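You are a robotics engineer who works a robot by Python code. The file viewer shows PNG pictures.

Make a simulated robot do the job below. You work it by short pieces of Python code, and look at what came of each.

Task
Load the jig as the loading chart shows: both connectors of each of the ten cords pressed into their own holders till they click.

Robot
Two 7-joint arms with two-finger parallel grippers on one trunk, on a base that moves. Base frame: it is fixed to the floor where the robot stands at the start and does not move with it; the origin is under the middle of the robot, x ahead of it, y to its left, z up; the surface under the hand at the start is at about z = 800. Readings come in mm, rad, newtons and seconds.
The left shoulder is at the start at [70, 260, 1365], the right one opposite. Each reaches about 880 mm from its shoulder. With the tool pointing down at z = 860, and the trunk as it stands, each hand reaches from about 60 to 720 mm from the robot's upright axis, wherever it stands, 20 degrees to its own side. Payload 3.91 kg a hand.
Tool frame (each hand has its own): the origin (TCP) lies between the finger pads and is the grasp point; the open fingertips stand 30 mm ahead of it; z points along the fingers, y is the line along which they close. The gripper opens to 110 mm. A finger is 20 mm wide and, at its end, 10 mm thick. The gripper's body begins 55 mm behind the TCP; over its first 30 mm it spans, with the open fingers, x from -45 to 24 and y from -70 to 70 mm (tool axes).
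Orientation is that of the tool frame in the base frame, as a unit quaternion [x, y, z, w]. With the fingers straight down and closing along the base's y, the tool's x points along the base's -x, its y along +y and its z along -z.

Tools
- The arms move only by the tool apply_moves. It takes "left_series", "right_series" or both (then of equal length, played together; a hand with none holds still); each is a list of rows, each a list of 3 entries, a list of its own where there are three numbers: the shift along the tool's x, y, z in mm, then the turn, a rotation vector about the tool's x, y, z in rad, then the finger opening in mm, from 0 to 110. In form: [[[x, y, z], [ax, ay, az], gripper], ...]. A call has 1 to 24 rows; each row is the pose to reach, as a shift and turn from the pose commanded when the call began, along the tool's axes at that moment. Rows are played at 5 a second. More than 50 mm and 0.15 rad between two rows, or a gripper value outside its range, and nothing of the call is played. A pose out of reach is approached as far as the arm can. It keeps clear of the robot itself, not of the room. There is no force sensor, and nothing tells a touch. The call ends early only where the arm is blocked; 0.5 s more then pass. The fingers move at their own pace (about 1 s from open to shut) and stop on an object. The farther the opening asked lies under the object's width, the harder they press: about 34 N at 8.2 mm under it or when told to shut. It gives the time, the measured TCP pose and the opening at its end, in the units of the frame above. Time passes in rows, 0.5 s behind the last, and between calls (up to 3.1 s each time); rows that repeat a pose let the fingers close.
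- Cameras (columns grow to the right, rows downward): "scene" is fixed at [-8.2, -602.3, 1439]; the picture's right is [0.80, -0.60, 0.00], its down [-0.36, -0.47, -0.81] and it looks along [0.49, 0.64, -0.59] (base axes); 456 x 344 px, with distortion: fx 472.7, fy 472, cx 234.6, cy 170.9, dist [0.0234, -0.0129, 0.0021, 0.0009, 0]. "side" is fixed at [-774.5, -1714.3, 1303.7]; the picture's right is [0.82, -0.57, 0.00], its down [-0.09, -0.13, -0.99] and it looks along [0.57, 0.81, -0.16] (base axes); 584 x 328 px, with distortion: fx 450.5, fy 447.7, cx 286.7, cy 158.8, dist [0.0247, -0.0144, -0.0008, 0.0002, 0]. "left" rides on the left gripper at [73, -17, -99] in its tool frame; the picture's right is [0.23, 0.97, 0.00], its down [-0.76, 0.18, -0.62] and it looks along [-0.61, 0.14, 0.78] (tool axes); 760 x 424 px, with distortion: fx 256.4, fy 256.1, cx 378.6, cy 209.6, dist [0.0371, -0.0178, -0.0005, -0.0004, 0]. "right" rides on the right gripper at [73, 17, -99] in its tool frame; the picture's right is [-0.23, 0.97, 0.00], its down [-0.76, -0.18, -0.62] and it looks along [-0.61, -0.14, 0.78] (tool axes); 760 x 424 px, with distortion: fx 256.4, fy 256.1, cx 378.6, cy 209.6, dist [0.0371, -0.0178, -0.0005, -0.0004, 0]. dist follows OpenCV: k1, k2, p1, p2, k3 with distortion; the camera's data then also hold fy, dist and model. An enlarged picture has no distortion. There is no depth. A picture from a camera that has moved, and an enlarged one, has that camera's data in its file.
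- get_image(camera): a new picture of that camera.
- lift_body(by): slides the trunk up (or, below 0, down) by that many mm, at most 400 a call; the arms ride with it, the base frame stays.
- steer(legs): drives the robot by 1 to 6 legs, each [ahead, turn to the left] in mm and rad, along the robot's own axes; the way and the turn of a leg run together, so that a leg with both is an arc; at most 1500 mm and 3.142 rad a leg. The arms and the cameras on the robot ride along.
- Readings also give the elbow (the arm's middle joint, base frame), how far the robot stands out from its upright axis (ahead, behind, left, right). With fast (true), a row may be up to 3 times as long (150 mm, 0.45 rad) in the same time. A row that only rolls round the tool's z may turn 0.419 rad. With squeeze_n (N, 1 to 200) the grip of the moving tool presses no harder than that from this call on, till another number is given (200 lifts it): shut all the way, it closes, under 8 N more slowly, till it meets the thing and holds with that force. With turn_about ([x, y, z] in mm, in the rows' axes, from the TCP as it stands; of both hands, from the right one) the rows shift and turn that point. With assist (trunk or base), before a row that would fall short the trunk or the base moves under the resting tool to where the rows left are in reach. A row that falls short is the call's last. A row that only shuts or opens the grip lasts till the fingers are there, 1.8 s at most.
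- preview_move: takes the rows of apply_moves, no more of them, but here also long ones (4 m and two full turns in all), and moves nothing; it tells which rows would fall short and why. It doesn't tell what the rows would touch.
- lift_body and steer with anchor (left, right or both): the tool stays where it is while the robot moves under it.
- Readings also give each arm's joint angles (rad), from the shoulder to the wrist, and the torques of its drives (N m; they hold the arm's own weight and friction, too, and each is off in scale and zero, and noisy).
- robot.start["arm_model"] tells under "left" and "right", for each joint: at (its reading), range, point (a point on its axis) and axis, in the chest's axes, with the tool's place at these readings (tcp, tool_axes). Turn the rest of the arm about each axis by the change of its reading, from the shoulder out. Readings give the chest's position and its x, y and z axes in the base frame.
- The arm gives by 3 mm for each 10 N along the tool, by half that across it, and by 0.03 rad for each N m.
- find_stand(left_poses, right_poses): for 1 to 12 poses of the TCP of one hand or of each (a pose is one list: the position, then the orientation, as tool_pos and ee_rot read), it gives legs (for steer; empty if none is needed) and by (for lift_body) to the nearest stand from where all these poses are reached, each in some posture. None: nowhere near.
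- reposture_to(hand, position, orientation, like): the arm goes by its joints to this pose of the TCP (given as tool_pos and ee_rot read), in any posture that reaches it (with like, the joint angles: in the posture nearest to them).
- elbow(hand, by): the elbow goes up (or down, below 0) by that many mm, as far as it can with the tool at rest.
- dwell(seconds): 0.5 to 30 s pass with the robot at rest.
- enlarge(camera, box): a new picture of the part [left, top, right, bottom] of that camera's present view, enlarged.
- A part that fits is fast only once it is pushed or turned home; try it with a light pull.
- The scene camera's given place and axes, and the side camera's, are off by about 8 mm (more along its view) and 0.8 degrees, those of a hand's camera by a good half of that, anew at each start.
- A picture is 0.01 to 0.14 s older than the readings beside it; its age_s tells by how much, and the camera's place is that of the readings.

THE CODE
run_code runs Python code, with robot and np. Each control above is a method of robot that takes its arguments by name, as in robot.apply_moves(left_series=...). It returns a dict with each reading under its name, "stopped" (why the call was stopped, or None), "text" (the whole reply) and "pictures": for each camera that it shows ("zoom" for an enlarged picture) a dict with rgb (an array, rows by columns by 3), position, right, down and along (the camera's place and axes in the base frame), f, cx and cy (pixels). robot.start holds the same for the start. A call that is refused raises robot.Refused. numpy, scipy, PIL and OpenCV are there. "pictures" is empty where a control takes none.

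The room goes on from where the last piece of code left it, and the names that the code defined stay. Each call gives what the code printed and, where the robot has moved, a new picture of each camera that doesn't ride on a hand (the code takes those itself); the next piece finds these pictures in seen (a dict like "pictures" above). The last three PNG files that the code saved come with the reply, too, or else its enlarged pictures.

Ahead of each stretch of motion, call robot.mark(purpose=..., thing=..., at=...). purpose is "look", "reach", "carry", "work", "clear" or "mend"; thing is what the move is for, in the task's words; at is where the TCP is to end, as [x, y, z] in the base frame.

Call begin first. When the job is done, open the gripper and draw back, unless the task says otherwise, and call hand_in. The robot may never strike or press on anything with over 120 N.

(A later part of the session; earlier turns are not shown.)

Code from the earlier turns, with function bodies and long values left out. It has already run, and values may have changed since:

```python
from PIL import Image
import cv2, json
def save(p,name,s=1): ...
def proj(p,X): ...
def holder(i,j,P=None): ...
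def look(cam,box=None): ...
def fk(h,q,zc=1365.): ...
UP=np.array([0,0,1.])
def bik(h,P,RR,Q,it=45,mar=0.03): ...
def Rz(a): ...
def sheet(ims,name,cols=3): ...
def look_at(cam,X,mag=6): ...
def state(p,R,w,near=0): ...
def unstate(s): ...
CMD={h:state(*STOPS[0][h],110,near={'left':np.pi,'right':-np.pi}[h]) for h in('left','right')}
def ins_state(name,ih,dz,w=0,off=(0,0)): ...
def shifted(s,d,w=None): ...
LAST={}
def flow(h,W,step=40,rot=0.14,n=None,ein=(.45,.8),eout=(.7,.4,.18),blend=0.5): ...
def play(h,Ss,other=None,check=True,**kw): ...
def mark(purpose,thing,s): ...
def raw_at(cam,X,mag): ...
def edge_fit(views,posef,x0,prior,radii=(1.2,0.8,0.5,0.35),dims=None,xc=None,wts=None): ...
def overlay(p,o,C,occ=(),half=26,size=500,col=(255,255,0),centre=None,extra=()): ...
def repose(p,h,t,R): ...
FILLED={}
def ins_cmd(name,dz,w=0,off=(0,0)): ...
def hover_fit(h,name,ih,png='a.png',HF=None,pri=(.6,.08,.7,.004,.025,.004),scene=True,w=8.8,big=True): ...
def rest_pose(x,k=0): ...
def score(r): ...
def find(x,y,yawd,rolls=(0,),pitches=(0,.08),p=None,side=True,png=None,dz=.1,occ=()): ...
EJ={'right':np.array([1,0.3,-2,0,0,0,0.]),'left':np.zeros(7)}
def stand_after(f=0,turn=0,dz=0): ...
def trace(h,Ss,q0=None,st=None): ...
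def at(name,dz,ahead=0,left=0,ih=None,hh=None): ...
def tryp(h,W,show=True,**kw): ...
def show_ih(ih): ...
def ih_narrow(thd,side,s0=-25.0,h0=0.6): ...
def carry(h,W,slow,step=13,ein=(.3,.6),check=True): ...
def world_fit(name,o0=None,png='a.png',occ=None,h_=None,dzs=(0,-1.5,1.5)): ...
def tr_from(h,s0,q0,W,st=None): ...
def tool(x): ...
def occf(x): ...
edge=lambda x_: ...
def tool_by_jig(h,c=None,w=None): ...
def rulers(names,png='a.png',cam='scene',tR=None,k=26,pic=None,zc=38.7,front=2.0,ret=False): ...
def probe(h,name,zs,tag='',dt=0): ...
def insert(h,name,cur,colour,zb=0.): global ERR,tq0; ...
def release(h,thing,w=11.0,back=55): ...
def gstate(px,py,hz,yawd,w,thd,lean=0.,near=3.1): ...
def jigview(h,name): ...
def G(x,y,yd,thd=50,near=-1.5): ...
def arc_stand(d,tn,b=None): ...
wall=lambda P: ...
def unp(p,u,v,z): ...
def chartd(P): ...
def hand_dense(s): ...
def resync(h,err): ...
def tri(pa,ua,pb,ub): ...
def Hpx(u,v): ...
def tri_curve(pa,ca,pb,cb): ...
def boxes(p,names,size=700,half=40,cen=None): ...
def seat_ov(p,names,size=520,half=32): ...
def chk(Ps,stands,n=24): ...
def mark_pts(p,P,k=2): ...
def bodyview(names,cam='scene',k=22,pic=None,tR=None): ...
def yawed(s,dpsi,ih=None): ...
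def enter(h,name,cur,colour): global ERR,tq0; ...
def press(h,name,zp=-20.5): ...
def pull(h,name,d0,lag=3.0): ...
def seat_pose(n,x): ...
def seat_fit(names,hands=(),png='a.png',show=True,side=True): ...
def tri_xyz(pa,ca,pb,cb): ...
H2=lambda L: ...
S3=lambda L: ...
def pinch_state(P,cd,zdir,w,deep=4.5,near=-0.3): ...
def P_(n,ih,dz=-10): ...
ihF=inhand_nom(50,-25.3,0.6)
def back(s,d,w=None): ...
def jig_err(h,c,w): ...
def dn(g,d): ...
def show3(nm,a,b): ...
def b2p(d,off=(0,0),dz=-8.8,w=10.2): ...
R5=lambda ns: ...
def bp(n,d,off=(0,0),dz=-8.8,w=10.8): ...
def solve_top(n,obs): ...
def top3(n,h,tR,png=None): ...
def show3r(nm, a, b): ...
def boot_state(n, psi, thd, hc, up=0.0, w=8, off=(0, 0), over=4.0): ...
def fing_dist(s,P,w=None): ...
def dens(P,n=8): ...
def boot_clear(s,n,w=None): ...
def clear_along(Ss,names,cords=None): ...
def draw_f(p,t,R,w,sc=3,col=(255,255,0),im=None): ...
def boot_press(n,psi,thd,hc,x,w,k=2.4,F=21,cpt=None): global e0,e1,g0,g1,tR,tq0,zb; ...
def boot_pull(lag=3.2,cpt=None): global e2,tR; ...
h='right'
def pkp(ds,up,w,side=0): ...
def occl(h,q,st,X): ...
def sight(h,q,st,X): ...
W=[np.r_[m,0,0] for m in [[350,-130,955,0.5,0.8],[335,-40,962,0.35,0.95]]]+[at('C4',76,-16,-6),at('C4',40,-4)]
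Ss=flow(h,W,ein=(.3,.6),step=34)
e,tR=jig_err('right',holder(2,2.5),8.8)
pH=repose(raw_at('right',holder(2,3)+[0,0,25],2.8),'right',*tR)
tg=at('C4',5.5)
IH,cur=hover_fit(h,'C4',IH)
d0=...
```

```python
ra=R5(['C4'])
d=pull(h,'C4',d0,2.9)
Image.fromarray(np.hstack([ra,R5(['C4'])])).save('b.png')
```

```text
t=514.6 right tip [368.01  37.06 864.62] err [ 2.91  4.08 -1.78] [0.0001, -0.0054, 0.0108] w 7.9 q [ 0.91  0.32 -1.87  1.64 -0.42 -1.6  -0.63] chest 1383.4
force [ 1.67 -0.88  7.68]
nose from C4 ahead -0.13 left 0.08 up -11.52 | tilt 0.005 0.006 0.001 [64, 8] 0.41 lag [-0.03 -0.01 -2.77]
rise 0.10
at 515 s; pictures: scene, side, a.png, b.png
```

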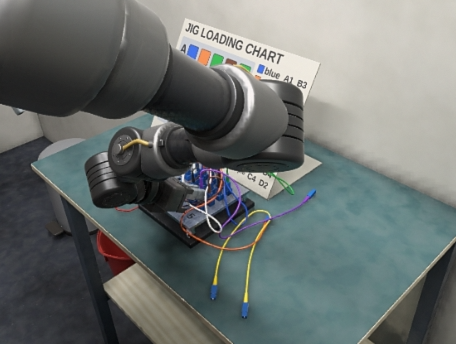

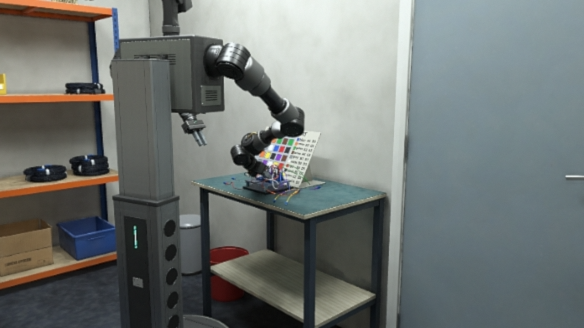

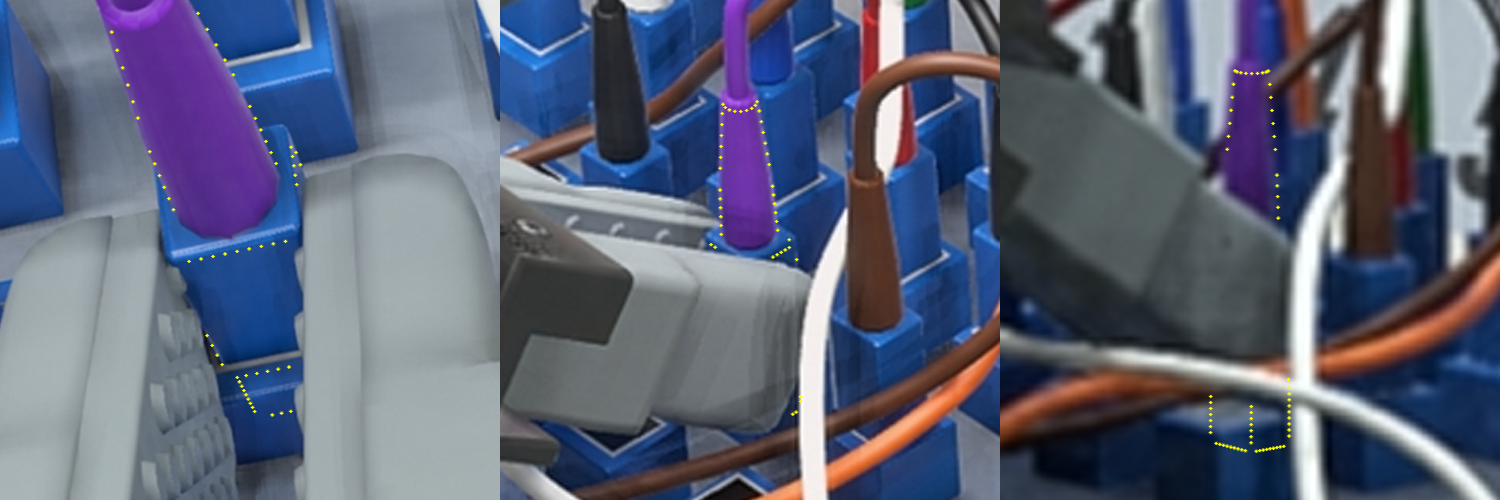

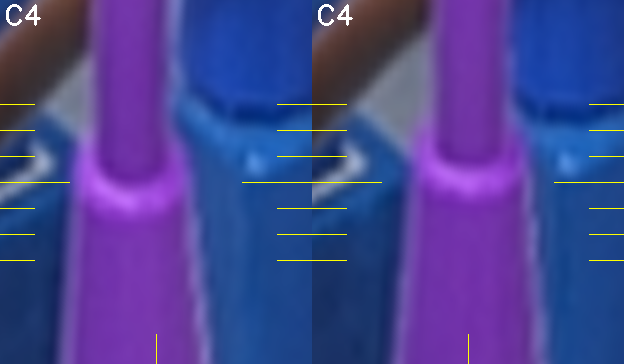

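```python
FILLED['C4']='purple'
def slide_off(s,what,d=48,w=20,up=3):
    mark('clear',what,back(s,d))
    play(h,[s,s],check=False,squeeze_n=1)
    Ss=[shifted(back(s,k),[0,0,up*k/d],0 if k<13 else w) for k in(1.5,5,11,20,32,42,d)]
    return play(h,Ss,check=False)
slide_off(ins_cmd('C4',-11.3),'purple connector in C4',w=11)
e,tR=jig_err('right',holder(2,2.5),11)
Image.fromarray(np.vstack([R5(['C4','C3','D3','C5','B4']),rulers(['C4','C3','D3','C5','B4'],cam='right',tR=tR,ret=True)])).save('a.png')
pO=repose(raw_at('right',[458,-55,804],6),'right',*tR);save(pO,'b.png',2)
pS=look_at('scene',[458,-55,804],6);save(pS,'c.png',2.5)
```

```text
t=515.8 right tip [368.53  36.84 864.21] err [3.43 3.86 0.39] [0.002, 0.0005, 0.0121] w 8.7 q [ 0.92  0.32 -1.89  1.63 -0.42 -1.6  -0.62] chest 1383.2
t=518.0 right tip [329.28  31.23 893.2 ] err [ 2.96  3.04 -1.51] [-0.0035, -0.0021, 0.0088] w 10.9 q [ 0.84  0.35 -1.78  1.79 -0.44 -1.77 -0.7 ] chest 1383.1
jig fit [75] 0.37 err [ 3.17  2.43 -0.52] [-0.0035, 0.0014, 0.009]
at 518 s; pictures: scene, side, a.png, b.png, c.png
```

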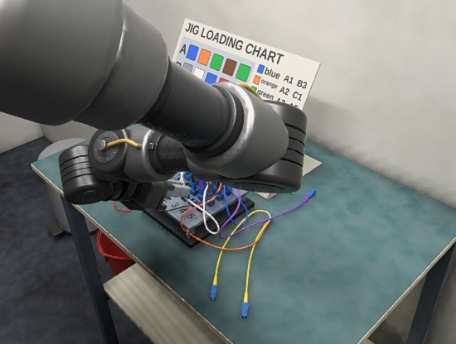

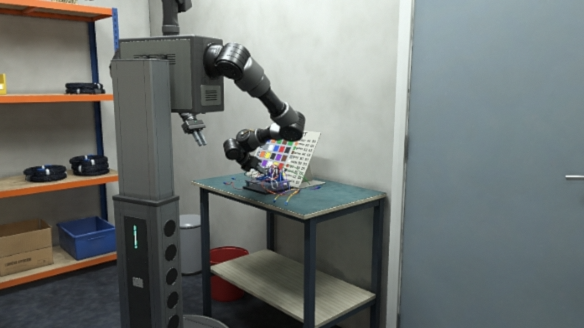

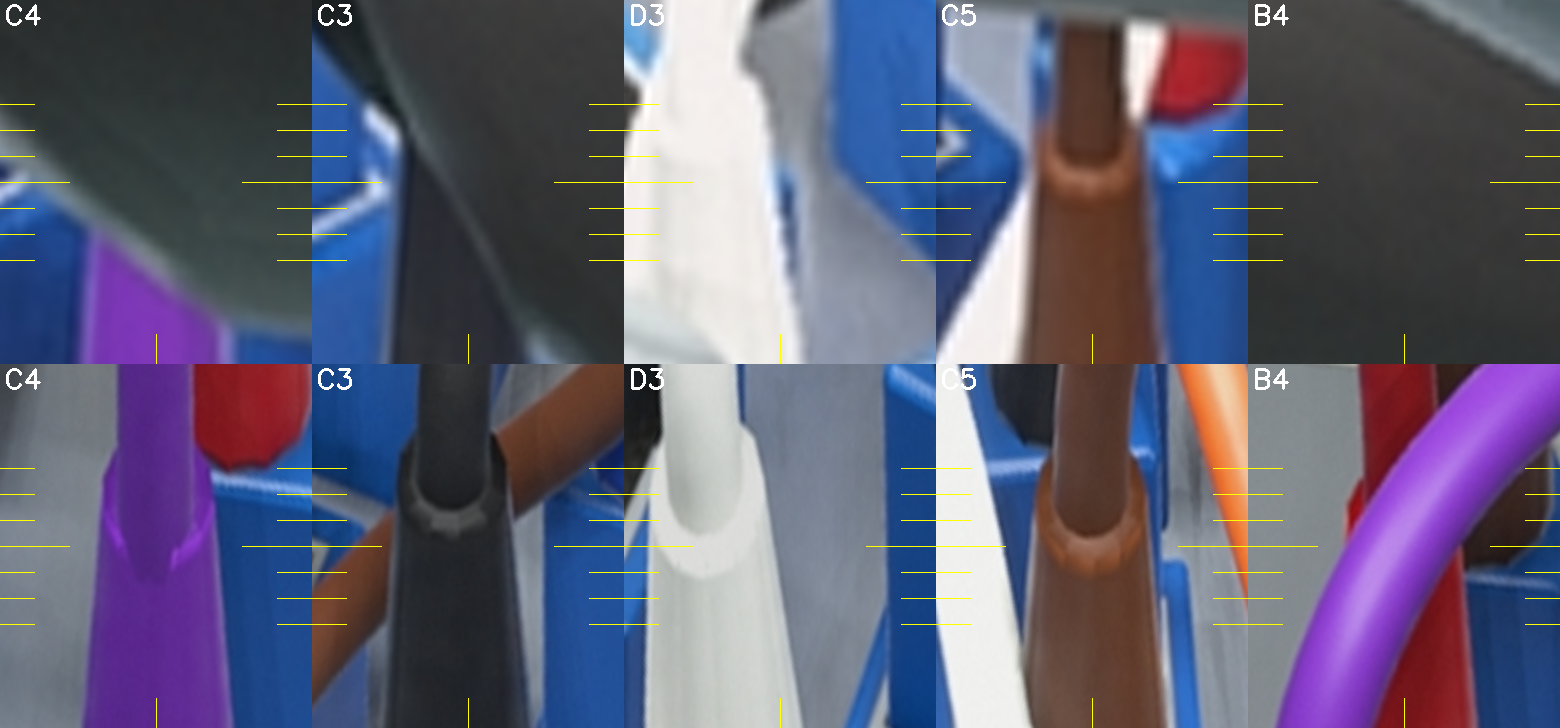

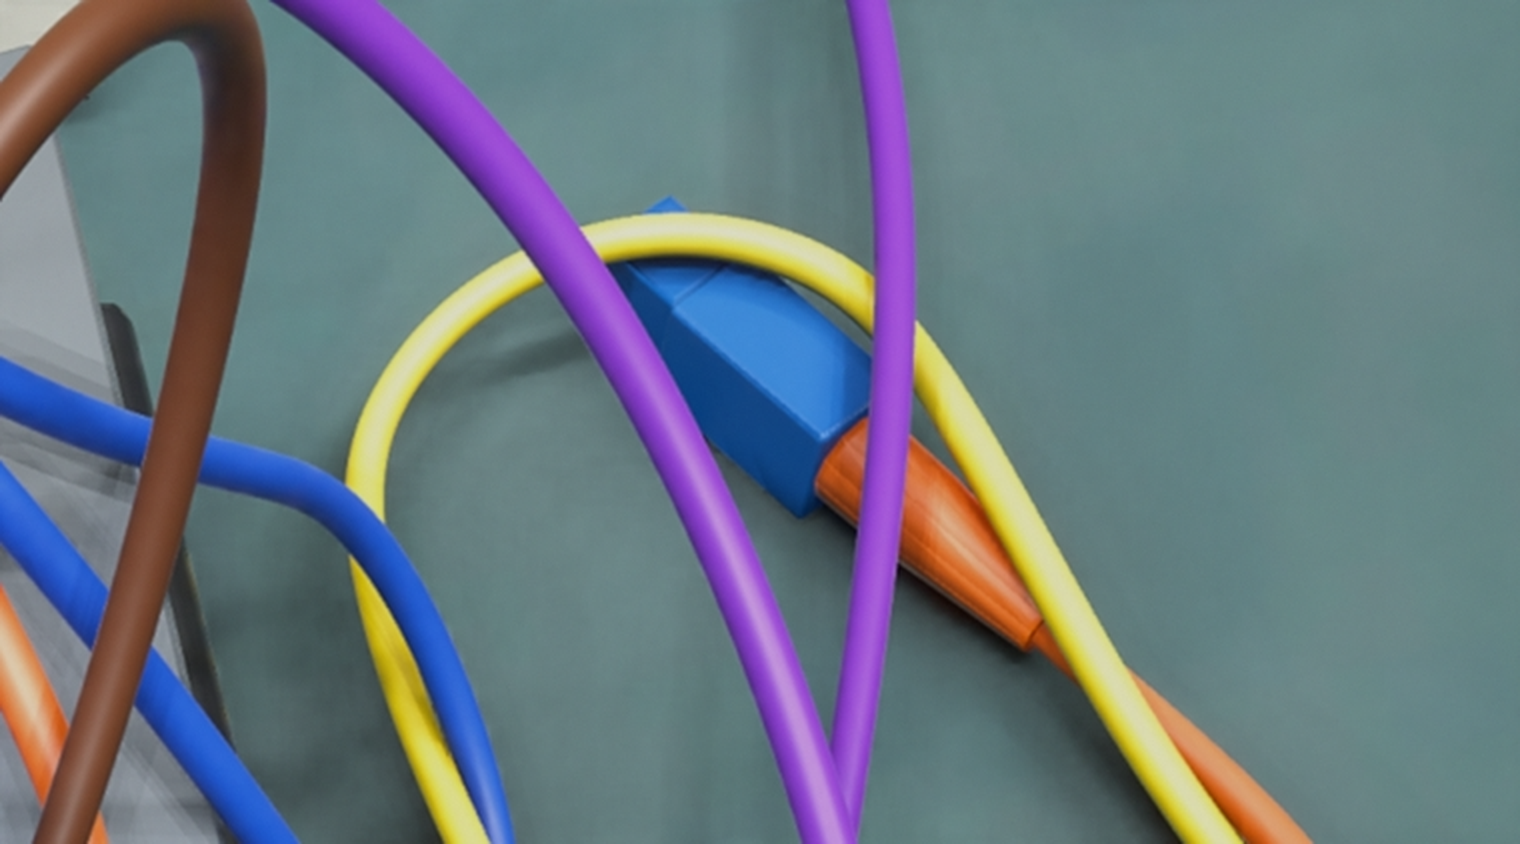

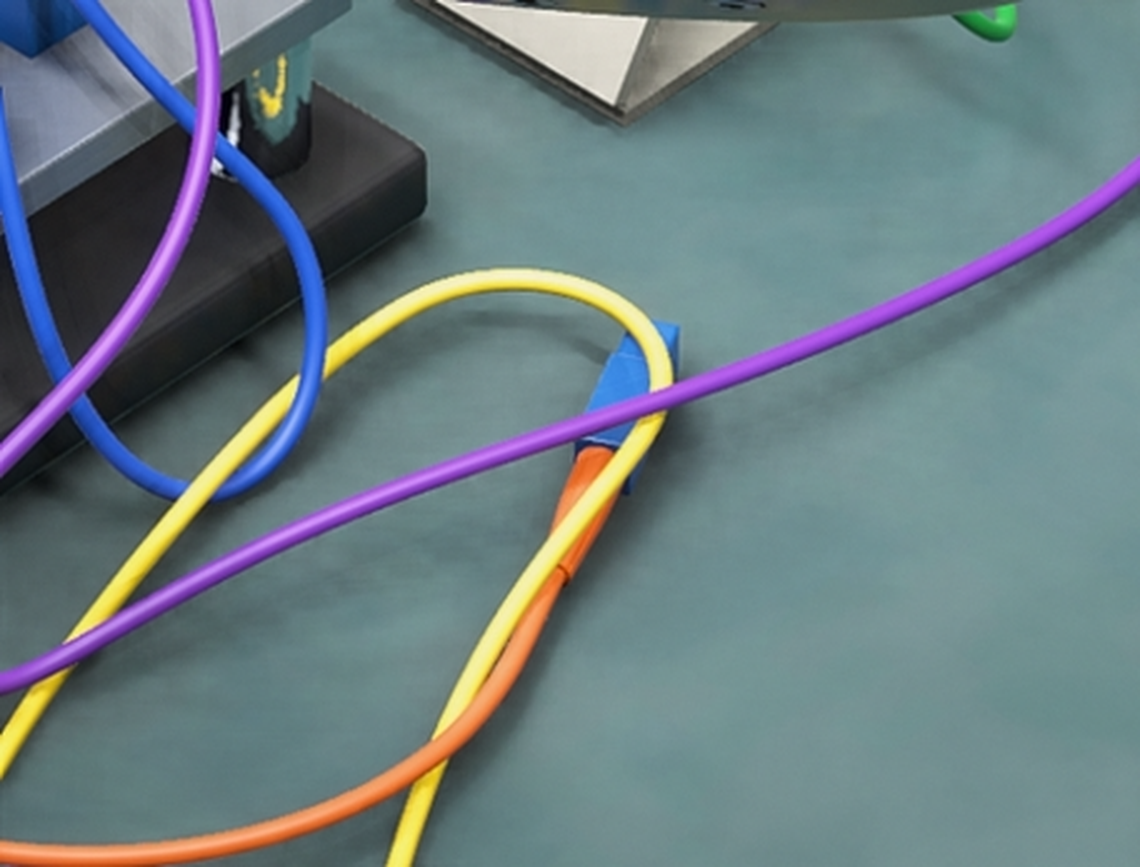

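```python
b_=tri(pO,np.array([1035,635])/2,pS,np.array([562,574])/2.5);print(b_)
print('rear top-left corner',tri(pO,np.array([822,440])/2,pS,np.array([577,440])/2.5),'nose top right',tri(pO,np.array([670,197])/2,pS,np.array([679,325])/2.5))
res=[]
for ro in(0,1.57):
  for yw in(28,33,38):
    yaw=np.radians(yw);r=edge_fit([(pO,()),(pS,())],rest_pose,[b_[0]+49*np.cos(yaw),b_[1]+49*np.sin(yaw),yaw,0,0.0,ro],np.array([2,2,.1,.1,.05,.15]),radii=(1.0,.7,.5,.35))
    res.append(r);print(ro,yw,np.round(r[0],2),r[2],round(r[3],2),round(score(r),1))
ra=max(res[:3],key=score)[0];rb=max(res[3:],key=score)[0]
sheet([overlay(p_,*rest_pose(xx),half=28,size=600,centre=rest_pose(xx)[0]+rest_pose(xx)[1]@[-22,0,0]) for xx in(ra,rb) for p_ in(pO,pS)],'a.png',2)
```

```text
[438.25 -74.12 802.38]
rear top-left corner [453.71 -59.12 807.5 ] nose top right [479.03 -50.22 807.88]
0 28 [481.11 -51.59   0.48   0.01  -0.04  -0.05] [85, 75] 0.76 159.2
0 33 [477.91 -47.11   0.59   0.14  -0.02   0.1 ] [109, 120] 0.78 222.2
0 38 [475.91 -43.7    0.69   0.11  -0.03   0.03] [94, 102] 0.75 196.1
1.57 28 [481.09 -51.34   0.47   0.12  -0.02   1.54] [76, 93] 0.84 155.7
1.57 33 [477.8  -47.62   0.58   0.03  -0.01   1.55] [107, 123] 0.94 192.6
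1.57 38 [476.25 -44.3    0.68  -0.75  -0.03   1.69] [98, 99] 0.9 171.2
at 518 s; pictures: a.png
```

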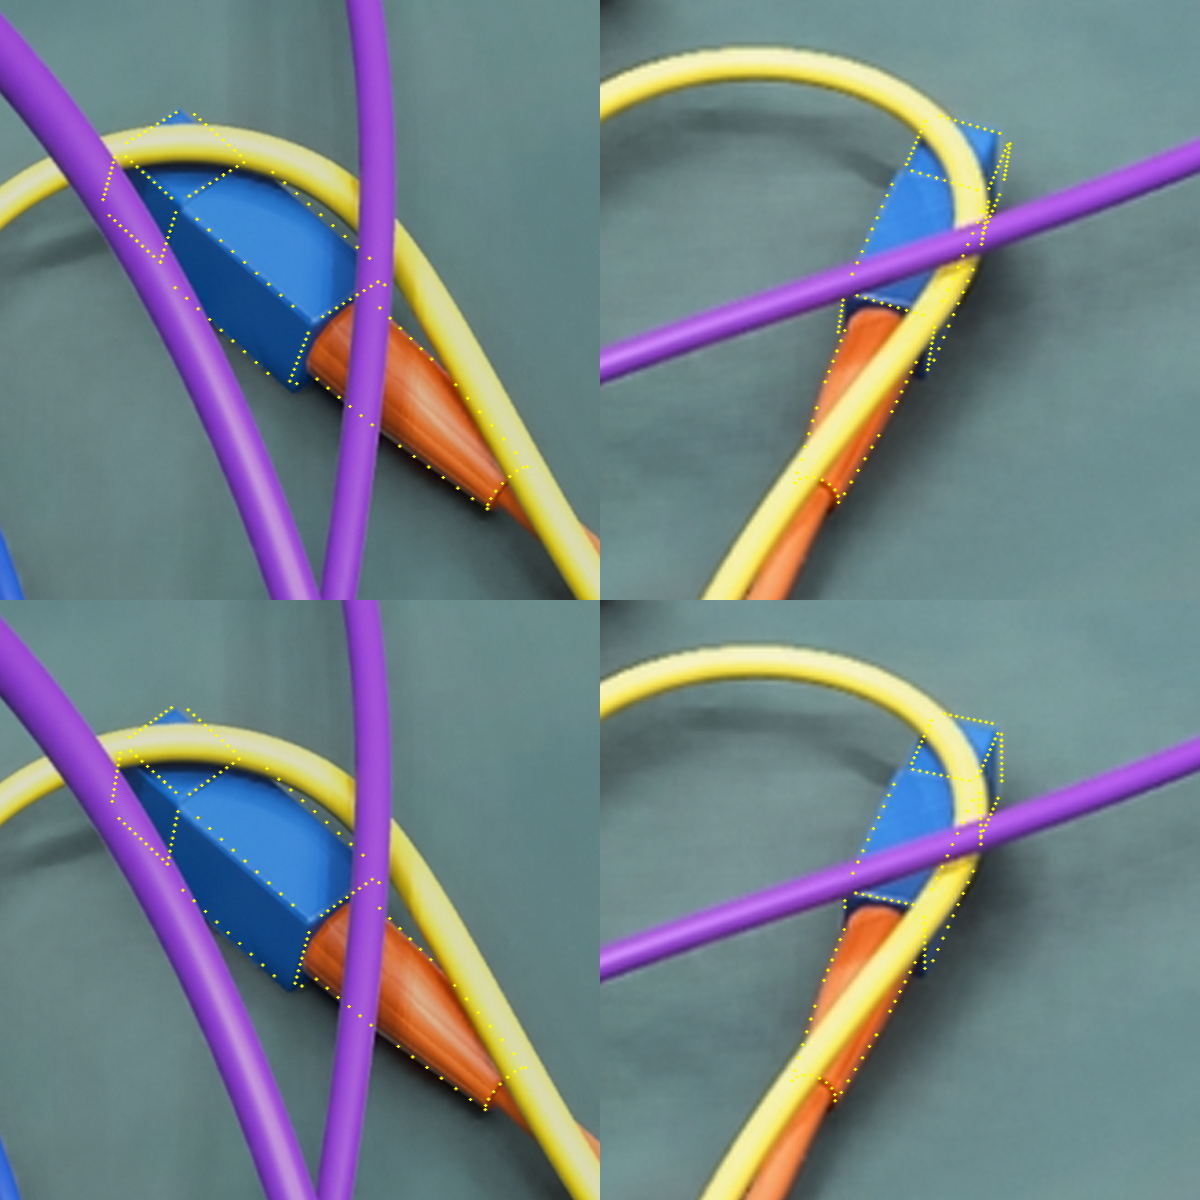

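```python
def cord_px(p,col,seed=None):
    hsv=cv2.cvtColor(cv2.GaussianBlur(p['rgb'],(0,0),.8),cv2.COLOR_RGB2HSV).astype(int);H_,S_,V_=hsv[...,0],hsv[...,1],hsv[...,2]
    return {'orange':(H_>=5)&(H_<=16)&(S_>95)&(V_>130),'yellow':(H_>=24)&(H_<=36)&(S_>95)&(V_>150),'purple':(H_>=130)&(H_<=150)&(S_>90),'red':((H_<=3)|(H_>=172))&(S_>120)&(V_>90)}[col]
def carve(views,col,box,step=1.0):
    g=np.stack(np.meshgrid(*[np.arange(a,b,step) for a,b in box],indexing='ij'),-1).reshape(-1,3);sc=np.zeros(len(g))
    for p in views:
        m=cord_px(p,col).astype(np.uint8);d=cv2.distanceTransform(1-m,cv2.DIST_L2,3)-cv2.distanceTransform(m,cv2.DIST_L2,3)
        uv=proj(p,g);k=np.clip(np.round(uv).astype(int),0,[m.shape[1]-1,m.shape[0]-1]);sc=sc+np.maximum(d[k[:,1],k[:,0]]*np.linalg.norm(g-p['position'],axis=1)/p['f']+1.5,0)**2
    return g,sc
pS=look_at('scene',[360,-115,808],5);pD=look_at('side',[360,-115,808],6)
g,sc=carve([pS,pD],'orange',[(300,440),(-150,-40),(800,835)])
for x0 in range(315,425,10):
    k=np.where(np.abs(g[:,0]-x0)<.6)[0];i=k[sc[k].argmin()];print(g[i],round(sc[i],1),end=' | ')
print()
g,sc=carve([pS,pD],'yellow',[(300,440),(-190,-40),(800,825)])
for x0 in range(315,435,15):
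    for lo,hi in((-190,-88-(440-x0)*.45*0-0),):
        k=np.where((np.abs(g[:,0]-x0)<.6)&(g[:,1]<-75-(438-x0)*0.5))[0];i=k[sc[k].argmin()];k2=np.where((np.abs(g[:,0]-x0)<.6)&(g[:,1]>-75-(438-x0)*0.5+15))[0];j=k2[sc[k2].argmin()];print(g[i],g[j],end=' | ')
save(pS,'a.png',2.5)
print(); print([np.round(unp(look('scene'),[u],799.7)) for u in((228,343),(455,236),(372,343),(45,178))])
```

```text
[315. -42. 822.] 6.3 | [325. -46. 815.] 0.1 | [335. -58. 810.] 0.0 | [345. -71. 808.] 0.2 | [355. -78. 806.] 0.6 | [365. -85. 806.] 0.0 | [375. -90. 806.] 0.6 | [385. -90. 805.] 0.4 | [395. -93. 806.] 0.1 | [405. -92. 806.] 0.2 | [415. -87. 804.] 0.6 | 
[ 315. -178.  805.] [315. -93. 802.] | [ 330. -161.  804.] [330. -78. 802.] | [ 345. -143.  800.] [345. -66. 801.] | [ 360. -127.  800.] [360. -58. 805.] | [ 375. -113.  801.] [375. -48. 802.] | [ 390. -101.  803.] [390. -57. 818.] | [405. -92. 802.] [405. -44. 813.] | [420. -85. 808.] [420. -41. 811.] | 
Traceback (most recent call last):
  File "code328", line 20, in <module>
    print(); print([np.round(unp(look('scene'),[u],799.7)) for u in((228,343),(455,236),(372,343),(45,178))])
                             ~~~^^^^^^^^^^^^^^^^^^^^^^^^^
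TypeError: unp() missing 1 required positional argument: 'z'
at 518 s; pictures: a.png
```

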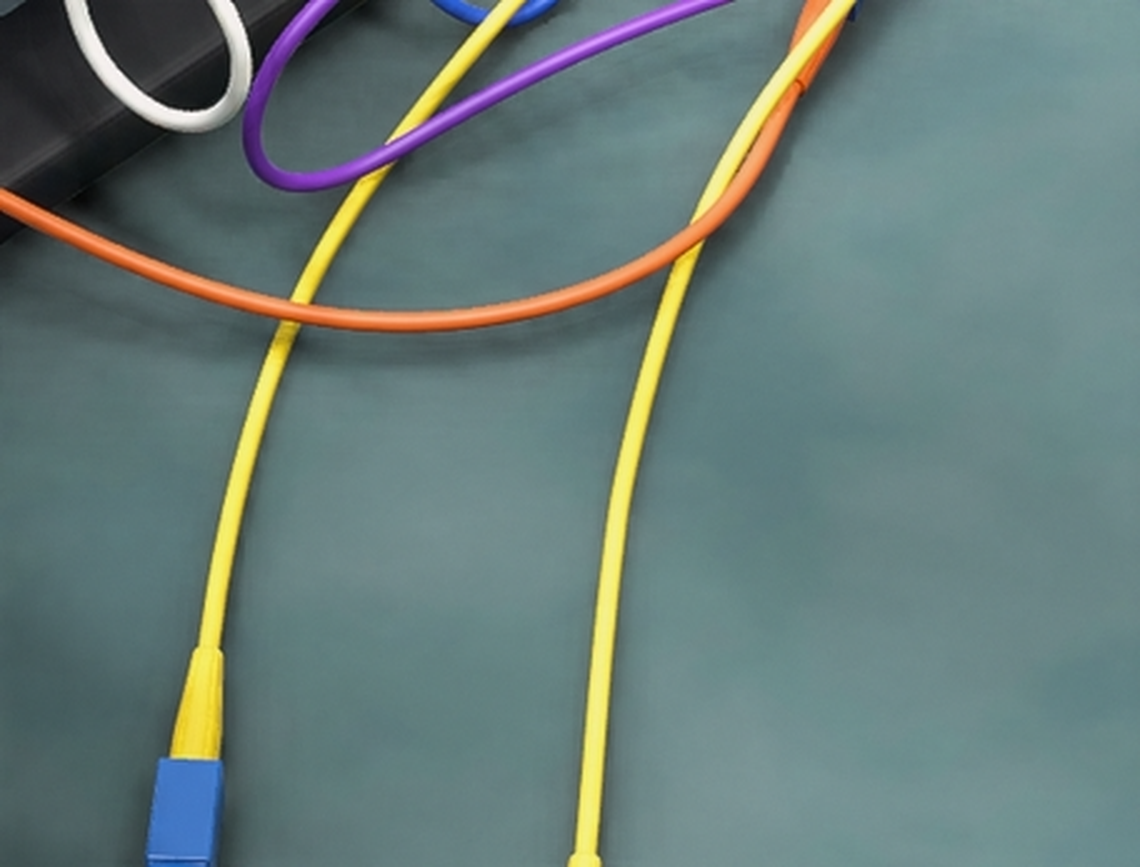

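```python
st=stand_after()
def vert(x,y,z,hd,w,tau=0.): return np.array([x,y,z,np.radians(hd),tau,0,w])
Ps={'pin':vert(366,-85,803,-33,14),'pin2':vert(366,-85,803,147,14),'lay':vert(345,-118,803,-108,0),'lay2':vert(345,-118,803,72,0),'g-45':G(415,-205,-45,50,2.4),'g-20':G(445,-186,-20,50,2.8),'g10':G(460,-140,10,50,3.3),'pu':G(580,-80,15,50,3.3),'C1':ins_state('C1',ihF,-10)}
chk(Ps,[st],n=40)
xp,psp=find(582,-78,15,rolls=(0,1.57),png='a.png')
```

```text
[-169.6   -76.2     0.48 1383.1 ] pin  0.55 pin2  0.36 lay  0.54 lay2  0.52 g-45  0.30 g-20  0.35 g10  0.85 pu  0.93 C1  0.46
[[ 1.19  0.51 -2.    1.46 -0.91 -0.27  0.42]
 [ 1.28  0.46 -2.21  1.48 -0.79 -0.2  -2.63]
 [ 1.15  0.61 -1.97  1.58 -0.92 -0.35  1.73]
 [ 1.13  0.61 -1.93  1.58 -0.95 -0.36 -1.43]
 [ 0.4   0.54 -1.23  1.53  0.8  -1.71  1.53]
 [ 1.15  0.47 -2.22  1.56 -1.07 -0.98 -2.59]
 [ 0.77  0.81 -1.71  1.66 -0.07 -1.03  1.97]
 [ 0.85  0.63 -1.54  1.2  -0.27 -0.7   1.87]
 [ 0.84  0.19 -1.67  1.47 -0.43 -1.55 -0.82]]
conn [573.32 -84.07] yaw 26.1 dz -0.0 pitch 5.8 roll 65.8 [107] 0.28
at 518 s; pictures: a.png
```

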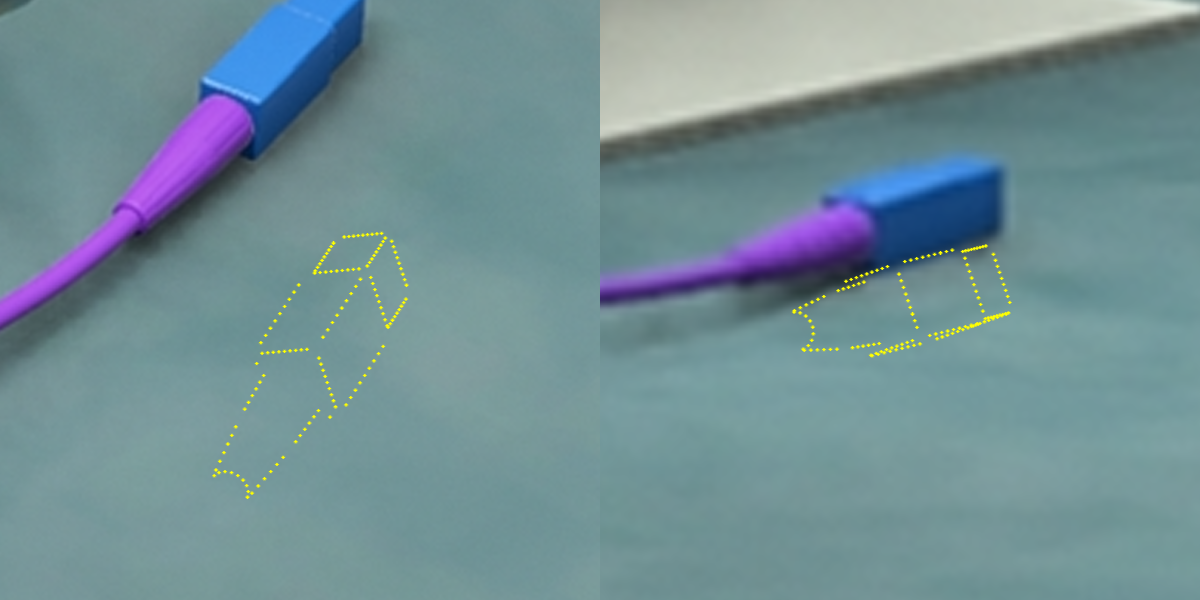

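```python
pS=look_at('scene',[380,-20,870],3.5);pD=look_at('side',[380,-20,880],6);pH=repose(look('right') and raw_at('right',[385,-15,900],1.6),'right',*tR)
g,sc=carve([pD,pH],'purple',[(330,440),(-80,50),(800,950)],1.5)
Pu=g[sc<1.2];g2,sc2=carve([pS],'purple',[(330,440),(-80,50),(800,950)],1.5);Pu=g[(sc<1.2)&((sc2<2)|(g[:,2]>885))];print(len(Pu))
for z0 in range(805,950,12):
    k=Pu[(np.abs(Pu[:,2]-z0)<2)];print(z0,np.unique(np.round(k[:,:2]/6)*6,axis=0).tolist())
save(pH,'a.png',1.6);save(pD,'b.png',2)
```

```text
1252
805 [[360.0, -48.0], [366.0, -48.0], [372.0, -48.0], [378.0, -48.0], [384.0, -48.0], [390.0, -48.0]]
817 [[354.0, -48.0], [354.0, -42.0]]
829 [[348.0, -48.0], [354.0, -48.0]]
841 [[360.0, -48.0], [366.0, -48.0], [372.0, -48.0], [372.0, -42.0]]
853 [[390.0, -42.0], [396.0, -48.0], [396.0, -42.0], [402.0, -42.0]]
865 [[402.0, -48.0], [402.0, -42.0], [408.0, -36.0], [408.0, -30.0], [414.0, -30.0]]
877 [[372.0, 36.0], [372.0, 42.0], [408.0, -42.0], [420.0, -24.0], [420.0, -18.0]]
889 [[366.0, 36.0], [372.0, 36.0], [372.0, 42.0], [378.0, 36.0], [378.0, 42.0], [402.0, -42.0], [420.0, -12.0], [420.0, -6.0], [420.0, -0.0], [426.0, 0.0], [426.0, 6.0], [426.0, 12.0], [432.0, 6.0], [432.0, 12.0]]
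901 [[330.0, -24.0], [336.0, -24.0], [372.0, 36.0], [396.0, -36.0], [408.0, -6.0], [408.0, 0.0], [408.0, 6.0], [414.0, -0.0], [414.0, 6.0], [414.0, 12.0]]
913 [[372.0, 36.0], [378.0, 36.0], [384.0, 30.0], [384.0, 36.0], [390.0, -12.0], [390.0, 30.0]]
925 [[336.0, -24.0], [348.0, -18.0], [354.0, -18.0], [360.0, -18.0]]
937 [[330.0, 24.0], [336.0, 24.0]]
949 [[330.0, 24.0], [336.0, 24.0], [342.0, 24.0]]
at 518 s; pictures: a.png, b.png
```

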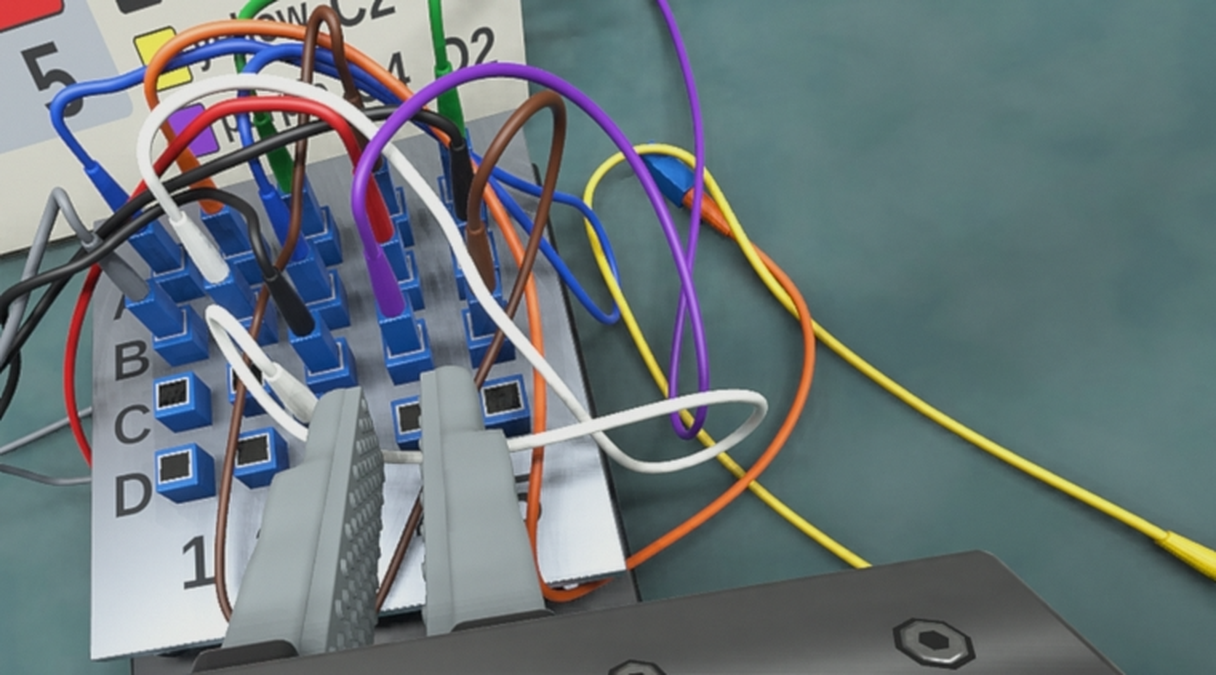

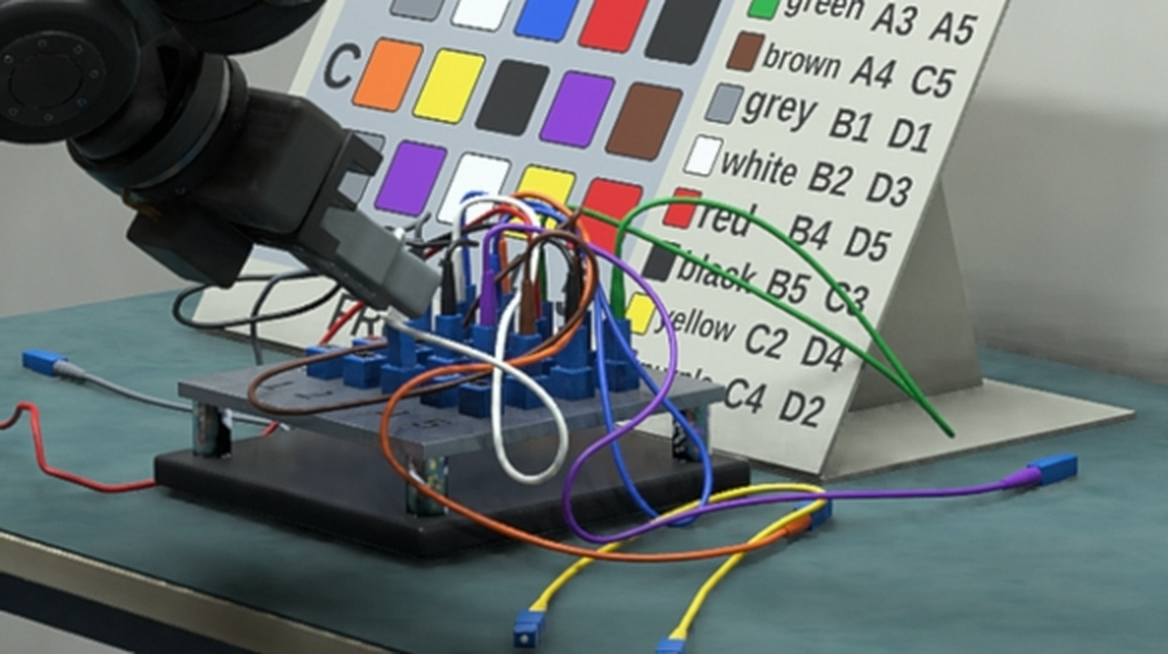

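```python
h='right';e=np.array([2.5,2.5,-0.8,0,0,0,0])
cd=np.array([np.cos(np.radians(147)),np.sin(np.radians(147)),0]);outw=np.array([-0.54,-0.84,0])
def pin(P,hd,w,lean=0.12,deep=3.5):
    cd=np.array([np.cos(np.radians(hd)),np.sin(np.radians(hd)),0]);o_=np.cross(UP,cd);return pinch_state(P,cd,-UP-lean*o_,w,deep,np.radians(hd))
p0=pin([366,-85,806],147,11);t,R=unstate(p0);print(p0,t+R@[0,0,-55])
p1=pin([346,-116,806],72,0.7)
W=[np.array([305,15,935,0.35,0.8,0,11]),np.array([330,-60,945,1.5,0.35,0,11]),shifted(p0-e,[-4,-3,85]),shifted(p0-e,[0,0,22])]
Ss=tryp(h,W+[p0-e,p1-e]);print(np.round(trace(h,Ss)[::3],2))
```

```text
[366.23 -84.65 802.52   2.57  -0.    -0.12  11.  ] [360.71 -93.14 886.92]
32 ok q3 max -0.92 j5 min -1.47 j6 min -1.76 j2 min 0.39 end [ 0.62  0.58 -1.05  1.56 -1.42 -0.86 -1.65]
[[ 0.83  0.39 -1.74  1.87 -0.45 -1.76 -0.76  0.  ]
 [ 0.77  0.63 -1.52  2.12 -0.52 -1.45 -1.13  0.  ]
 [ 0.54  0.68 -0.92  2.15 -1.18 -1.03 -1.24  0.  ]
 [ 0.66  0.75 -0.92  2.05 -1.31 -0.66 -1.53  0.  ]
 [ 0.77  0.73 -0.98  1.91 -1.44 -0.49 -1.89  0.  ]
 [ 0.87  0.7  -1.12  1.81 -1.47 -0.47 -2.26  0.  ]
 [ 0.86  0.68 -1.21  1.73 -1.4  -0.57 -2.71  0.  ]
 [ 0.74  0.64 -1.24  1.54 -1.17 -0.66 -2.87  0.  ]
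 [ 0.69  0.63 -1.17  1.56 -1.23 -0.75 -2.44  0.  ]
 [ 0.65  0.6  -1.1   1.57 -1.33 -0.82 -1.99  0.  ]
 [ 0.63  0.59 -1.05  1.56 -1.41 -0.86 -1.67  0.  ]]
at 518 s; pictures: scene, side
```

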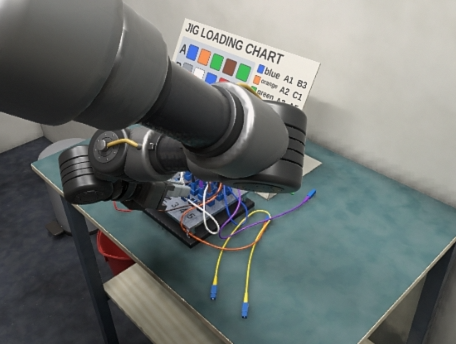

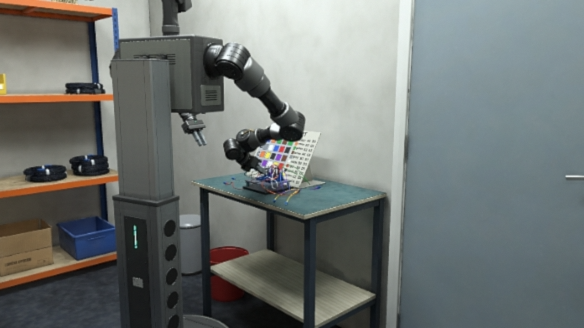

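```python
for mid in([[315,10,935,0.1,0.65],[345,-55,945,0.5,0.15]],[[315,10,935,0.2,0.65],[345,-55,945,0.9,0.15]],[[315,0,935,0.1,0.75],[350,-75,945,0.4,0.3]]):
    W=[np.r_[m,0,11] for m in mid]+[shifted(p0-e,[-4,-3,85]),shifted(p0-e,[0,0,22])]
    Ss=tryp(h,W+[p0-e,p1-e]);print('   j7 min %.2f'%trace(h,Ss)[:,6].min())
```

```text
34 R6,7,8,9,10,11,12,13,14,15,16,17,18,19,20,21,22,23,24:body q3 max 0.81 j5 min -1.47 j6 min -2.01 j2 min -0.40 end [ 0.63  0.59 -1.07  1.56 -1.41 -0.85 -1.64]
   j7 min -3.00
33 R5,6,7,8,9,10,11,12,13,14,15,16,17,18,19,20,21,22,23,24:body q3 max 0.79 j5 min -1.47 j6 min -2.01 j2 min -0.40 end [ 0.63  0.59 -1.07  1.56 -1.41 -0.85 -1.64]
   j7 min -3.00
34 R6,7,8,9,10,11,12,13,14,15,16,17,18,19,20,21,22,23,24:body q3 max 0.87 j5 min -1.47 j6 min -2.01 j2 min -0.40 end [ 0.63  0.59 -1.06  1.56 -1.41 -0.86 -1.64]
   j7 min -3.00
at 518 s; pictures: scene, side
```

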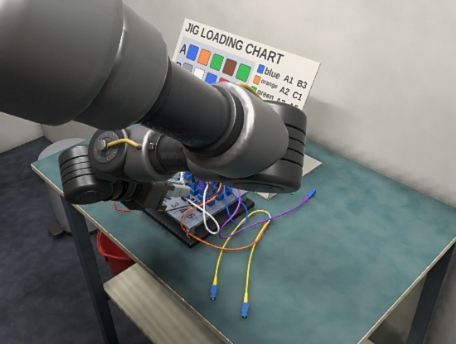

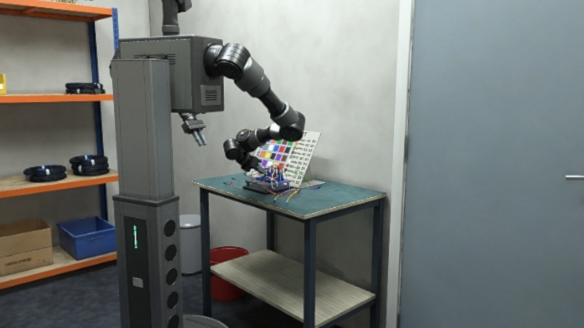

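```python
def joint_path(h,goal,like,n=12):
    st=stand_after();B=Rz(st[2]);p_,R_=unstate(goal);q0=np.array(LAST[h+'_joint angles'])
    Q,ee,_=bik(h,(B.T@(p_-[st[0],st[1],st[3]]))[None],(B.T@R_)[None],np.array(like,float)[None],it=60,mar=0.0);q1=Q[0];o=[];psi=CMD[h][3]
    for u in np.linspace(0,1,n):
        t,R,_,_=fk(h,q0+(q1-q0)*u,st[3]);s=state(B@t+[st[0],st[1],0],B@R,CMD[h][6],psi);psi=s[3];o.append(s)
    return q1,np.array(o)
goal=shifted(p0-e,[-4,-3,110])
q1,Sj=joint_path(h,goal,[1.2,0.55,-2.0,1.7,-0.9,-0.3,-2.63]);print(np.round(q1,2));print(np.round(Sj,2))
```

```text
[ 1.38  0.68 -1.97  1.88 -1.01 -0.36 -2.53]
[[330.24  29.12 893.63   0.12   0.95  -0.    11.  ]
 [341.22  35.43 890.61   0.32   0.9   -0.13  11.  ]
 [350.05  38.18 887.86   0.53   0.82  -0.25  11.  ]
 [356.99  37.17 885.5    0.76   0.72  -0.36  11.  ]
 [362.27  32.33 883.75   1.     0.6   -0.44  11.  ]
 [366.05  23.71 882.87   1.25   0.46  -0.48  11.  ]
 [368.44  11.48 883.17   1.51   0.32  -0.48  11.  ]
 [369.51  -4.06 885.     1.76   0.19  -0.45  11.  ]
 [369.23 -22.51 888.67   1.99   0.09  -0.39  11.  ]
 [367.56 -43.4  894.46   2.2    0.02  -0.31  11.  ]
 [364.42 -66.15 902.62   2.39  -0.01  -0.21  11.  ]
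 [359.73 -90.15 913.32   2.57  -0.    -0.12  11.  ]]
at 518 s; pictures: none, as the robot has not moved
```

```python
for mid in([[315,-10,935,0.3,0.93],[335,-100,945,0.55,0.75],[360,-112,940,1.1,0.25]],[[315,-10,935,0.3,0.9],[340,-90,945,0.7,0.62],[360,-105,940,1.4,0.2]],[[312,0,935,0.3,0.88],[338,-80,945,0.85,0.55],[358,-100,935,1.7,0.2]]):
    W=[np.r_[m,0,11] for m in mid]+[shifted(p0-e,[-4,-5,75]),shifted(p0-e,[0,0,22])]
    Ss=tryp(h,W+[p0-e,p1-e]);print('   j7 min %.2f'%trace(h,Ss)[:,6].min())
```

```text
33 R4,5,6,7,8,9,10,11,12,13,14,15,16,17,18,19,20,21,22,23,24:the arm ca q3 max -1.79 j5 min -0.85 j6 min -1.78 j2 min 0.39 end [ 1.29  0.48 -2.29  1.67 -0.78 -0.43 -1.19]
   j7 min -2.45
32 ok q3 max -1.78 j5 min -0.78 j6 min -1.78 j2 min 0.40 end [ 1.29  0.48 -2.29  1.67 -0.78 -0.43 -1.19]
   j7 min -2.46
32 ok q3 max -1.73 j5 min -1.08 j6 min -1.77 j2 min 0.40 end [ 1.01  0.61 -1.76  1.62 -1.08 -0.59 -1.41]
   j7 min -2.72
at 518 s; pictures: scene, side
```

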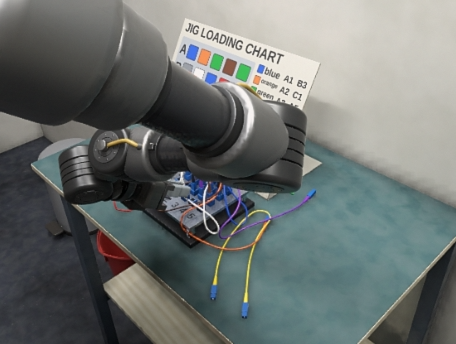

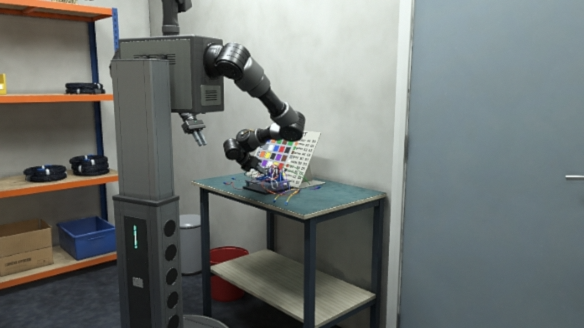

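```python
W=[np.r_[m,0,11] for m in [[312,0,935,0.3,0.88],[338,-80,945,0.82,0.56],[358,-100,935,1.65,0.2]]]+[shifted(p0-e,[-4,-5,75]),shifted(p0-e,[0,0,22])]
Ss=flow(h,W)
mark('reach','orange cord',p0)
play(h,Ss,squeeze_n=200)
pH=look_at('right',[372,-88,806],2.2);save(pH,'b.png',2)
pS=look_at('scene',[372,-88,815],5);save(pS,'c.png',3)
```

```text
t=523.1 right tip [365.37 -82.12 823.5 ] err [ 1.65  5.03 -1.83] [-0.0079, 0.0065, -0.0091] w 10.9 q [ 1.32  0.56 -2.22  1.64 -0.68 -0.33 -2.63] chest 1385.1
at 523 s; pictures: scene, side, b.png, c.png
```

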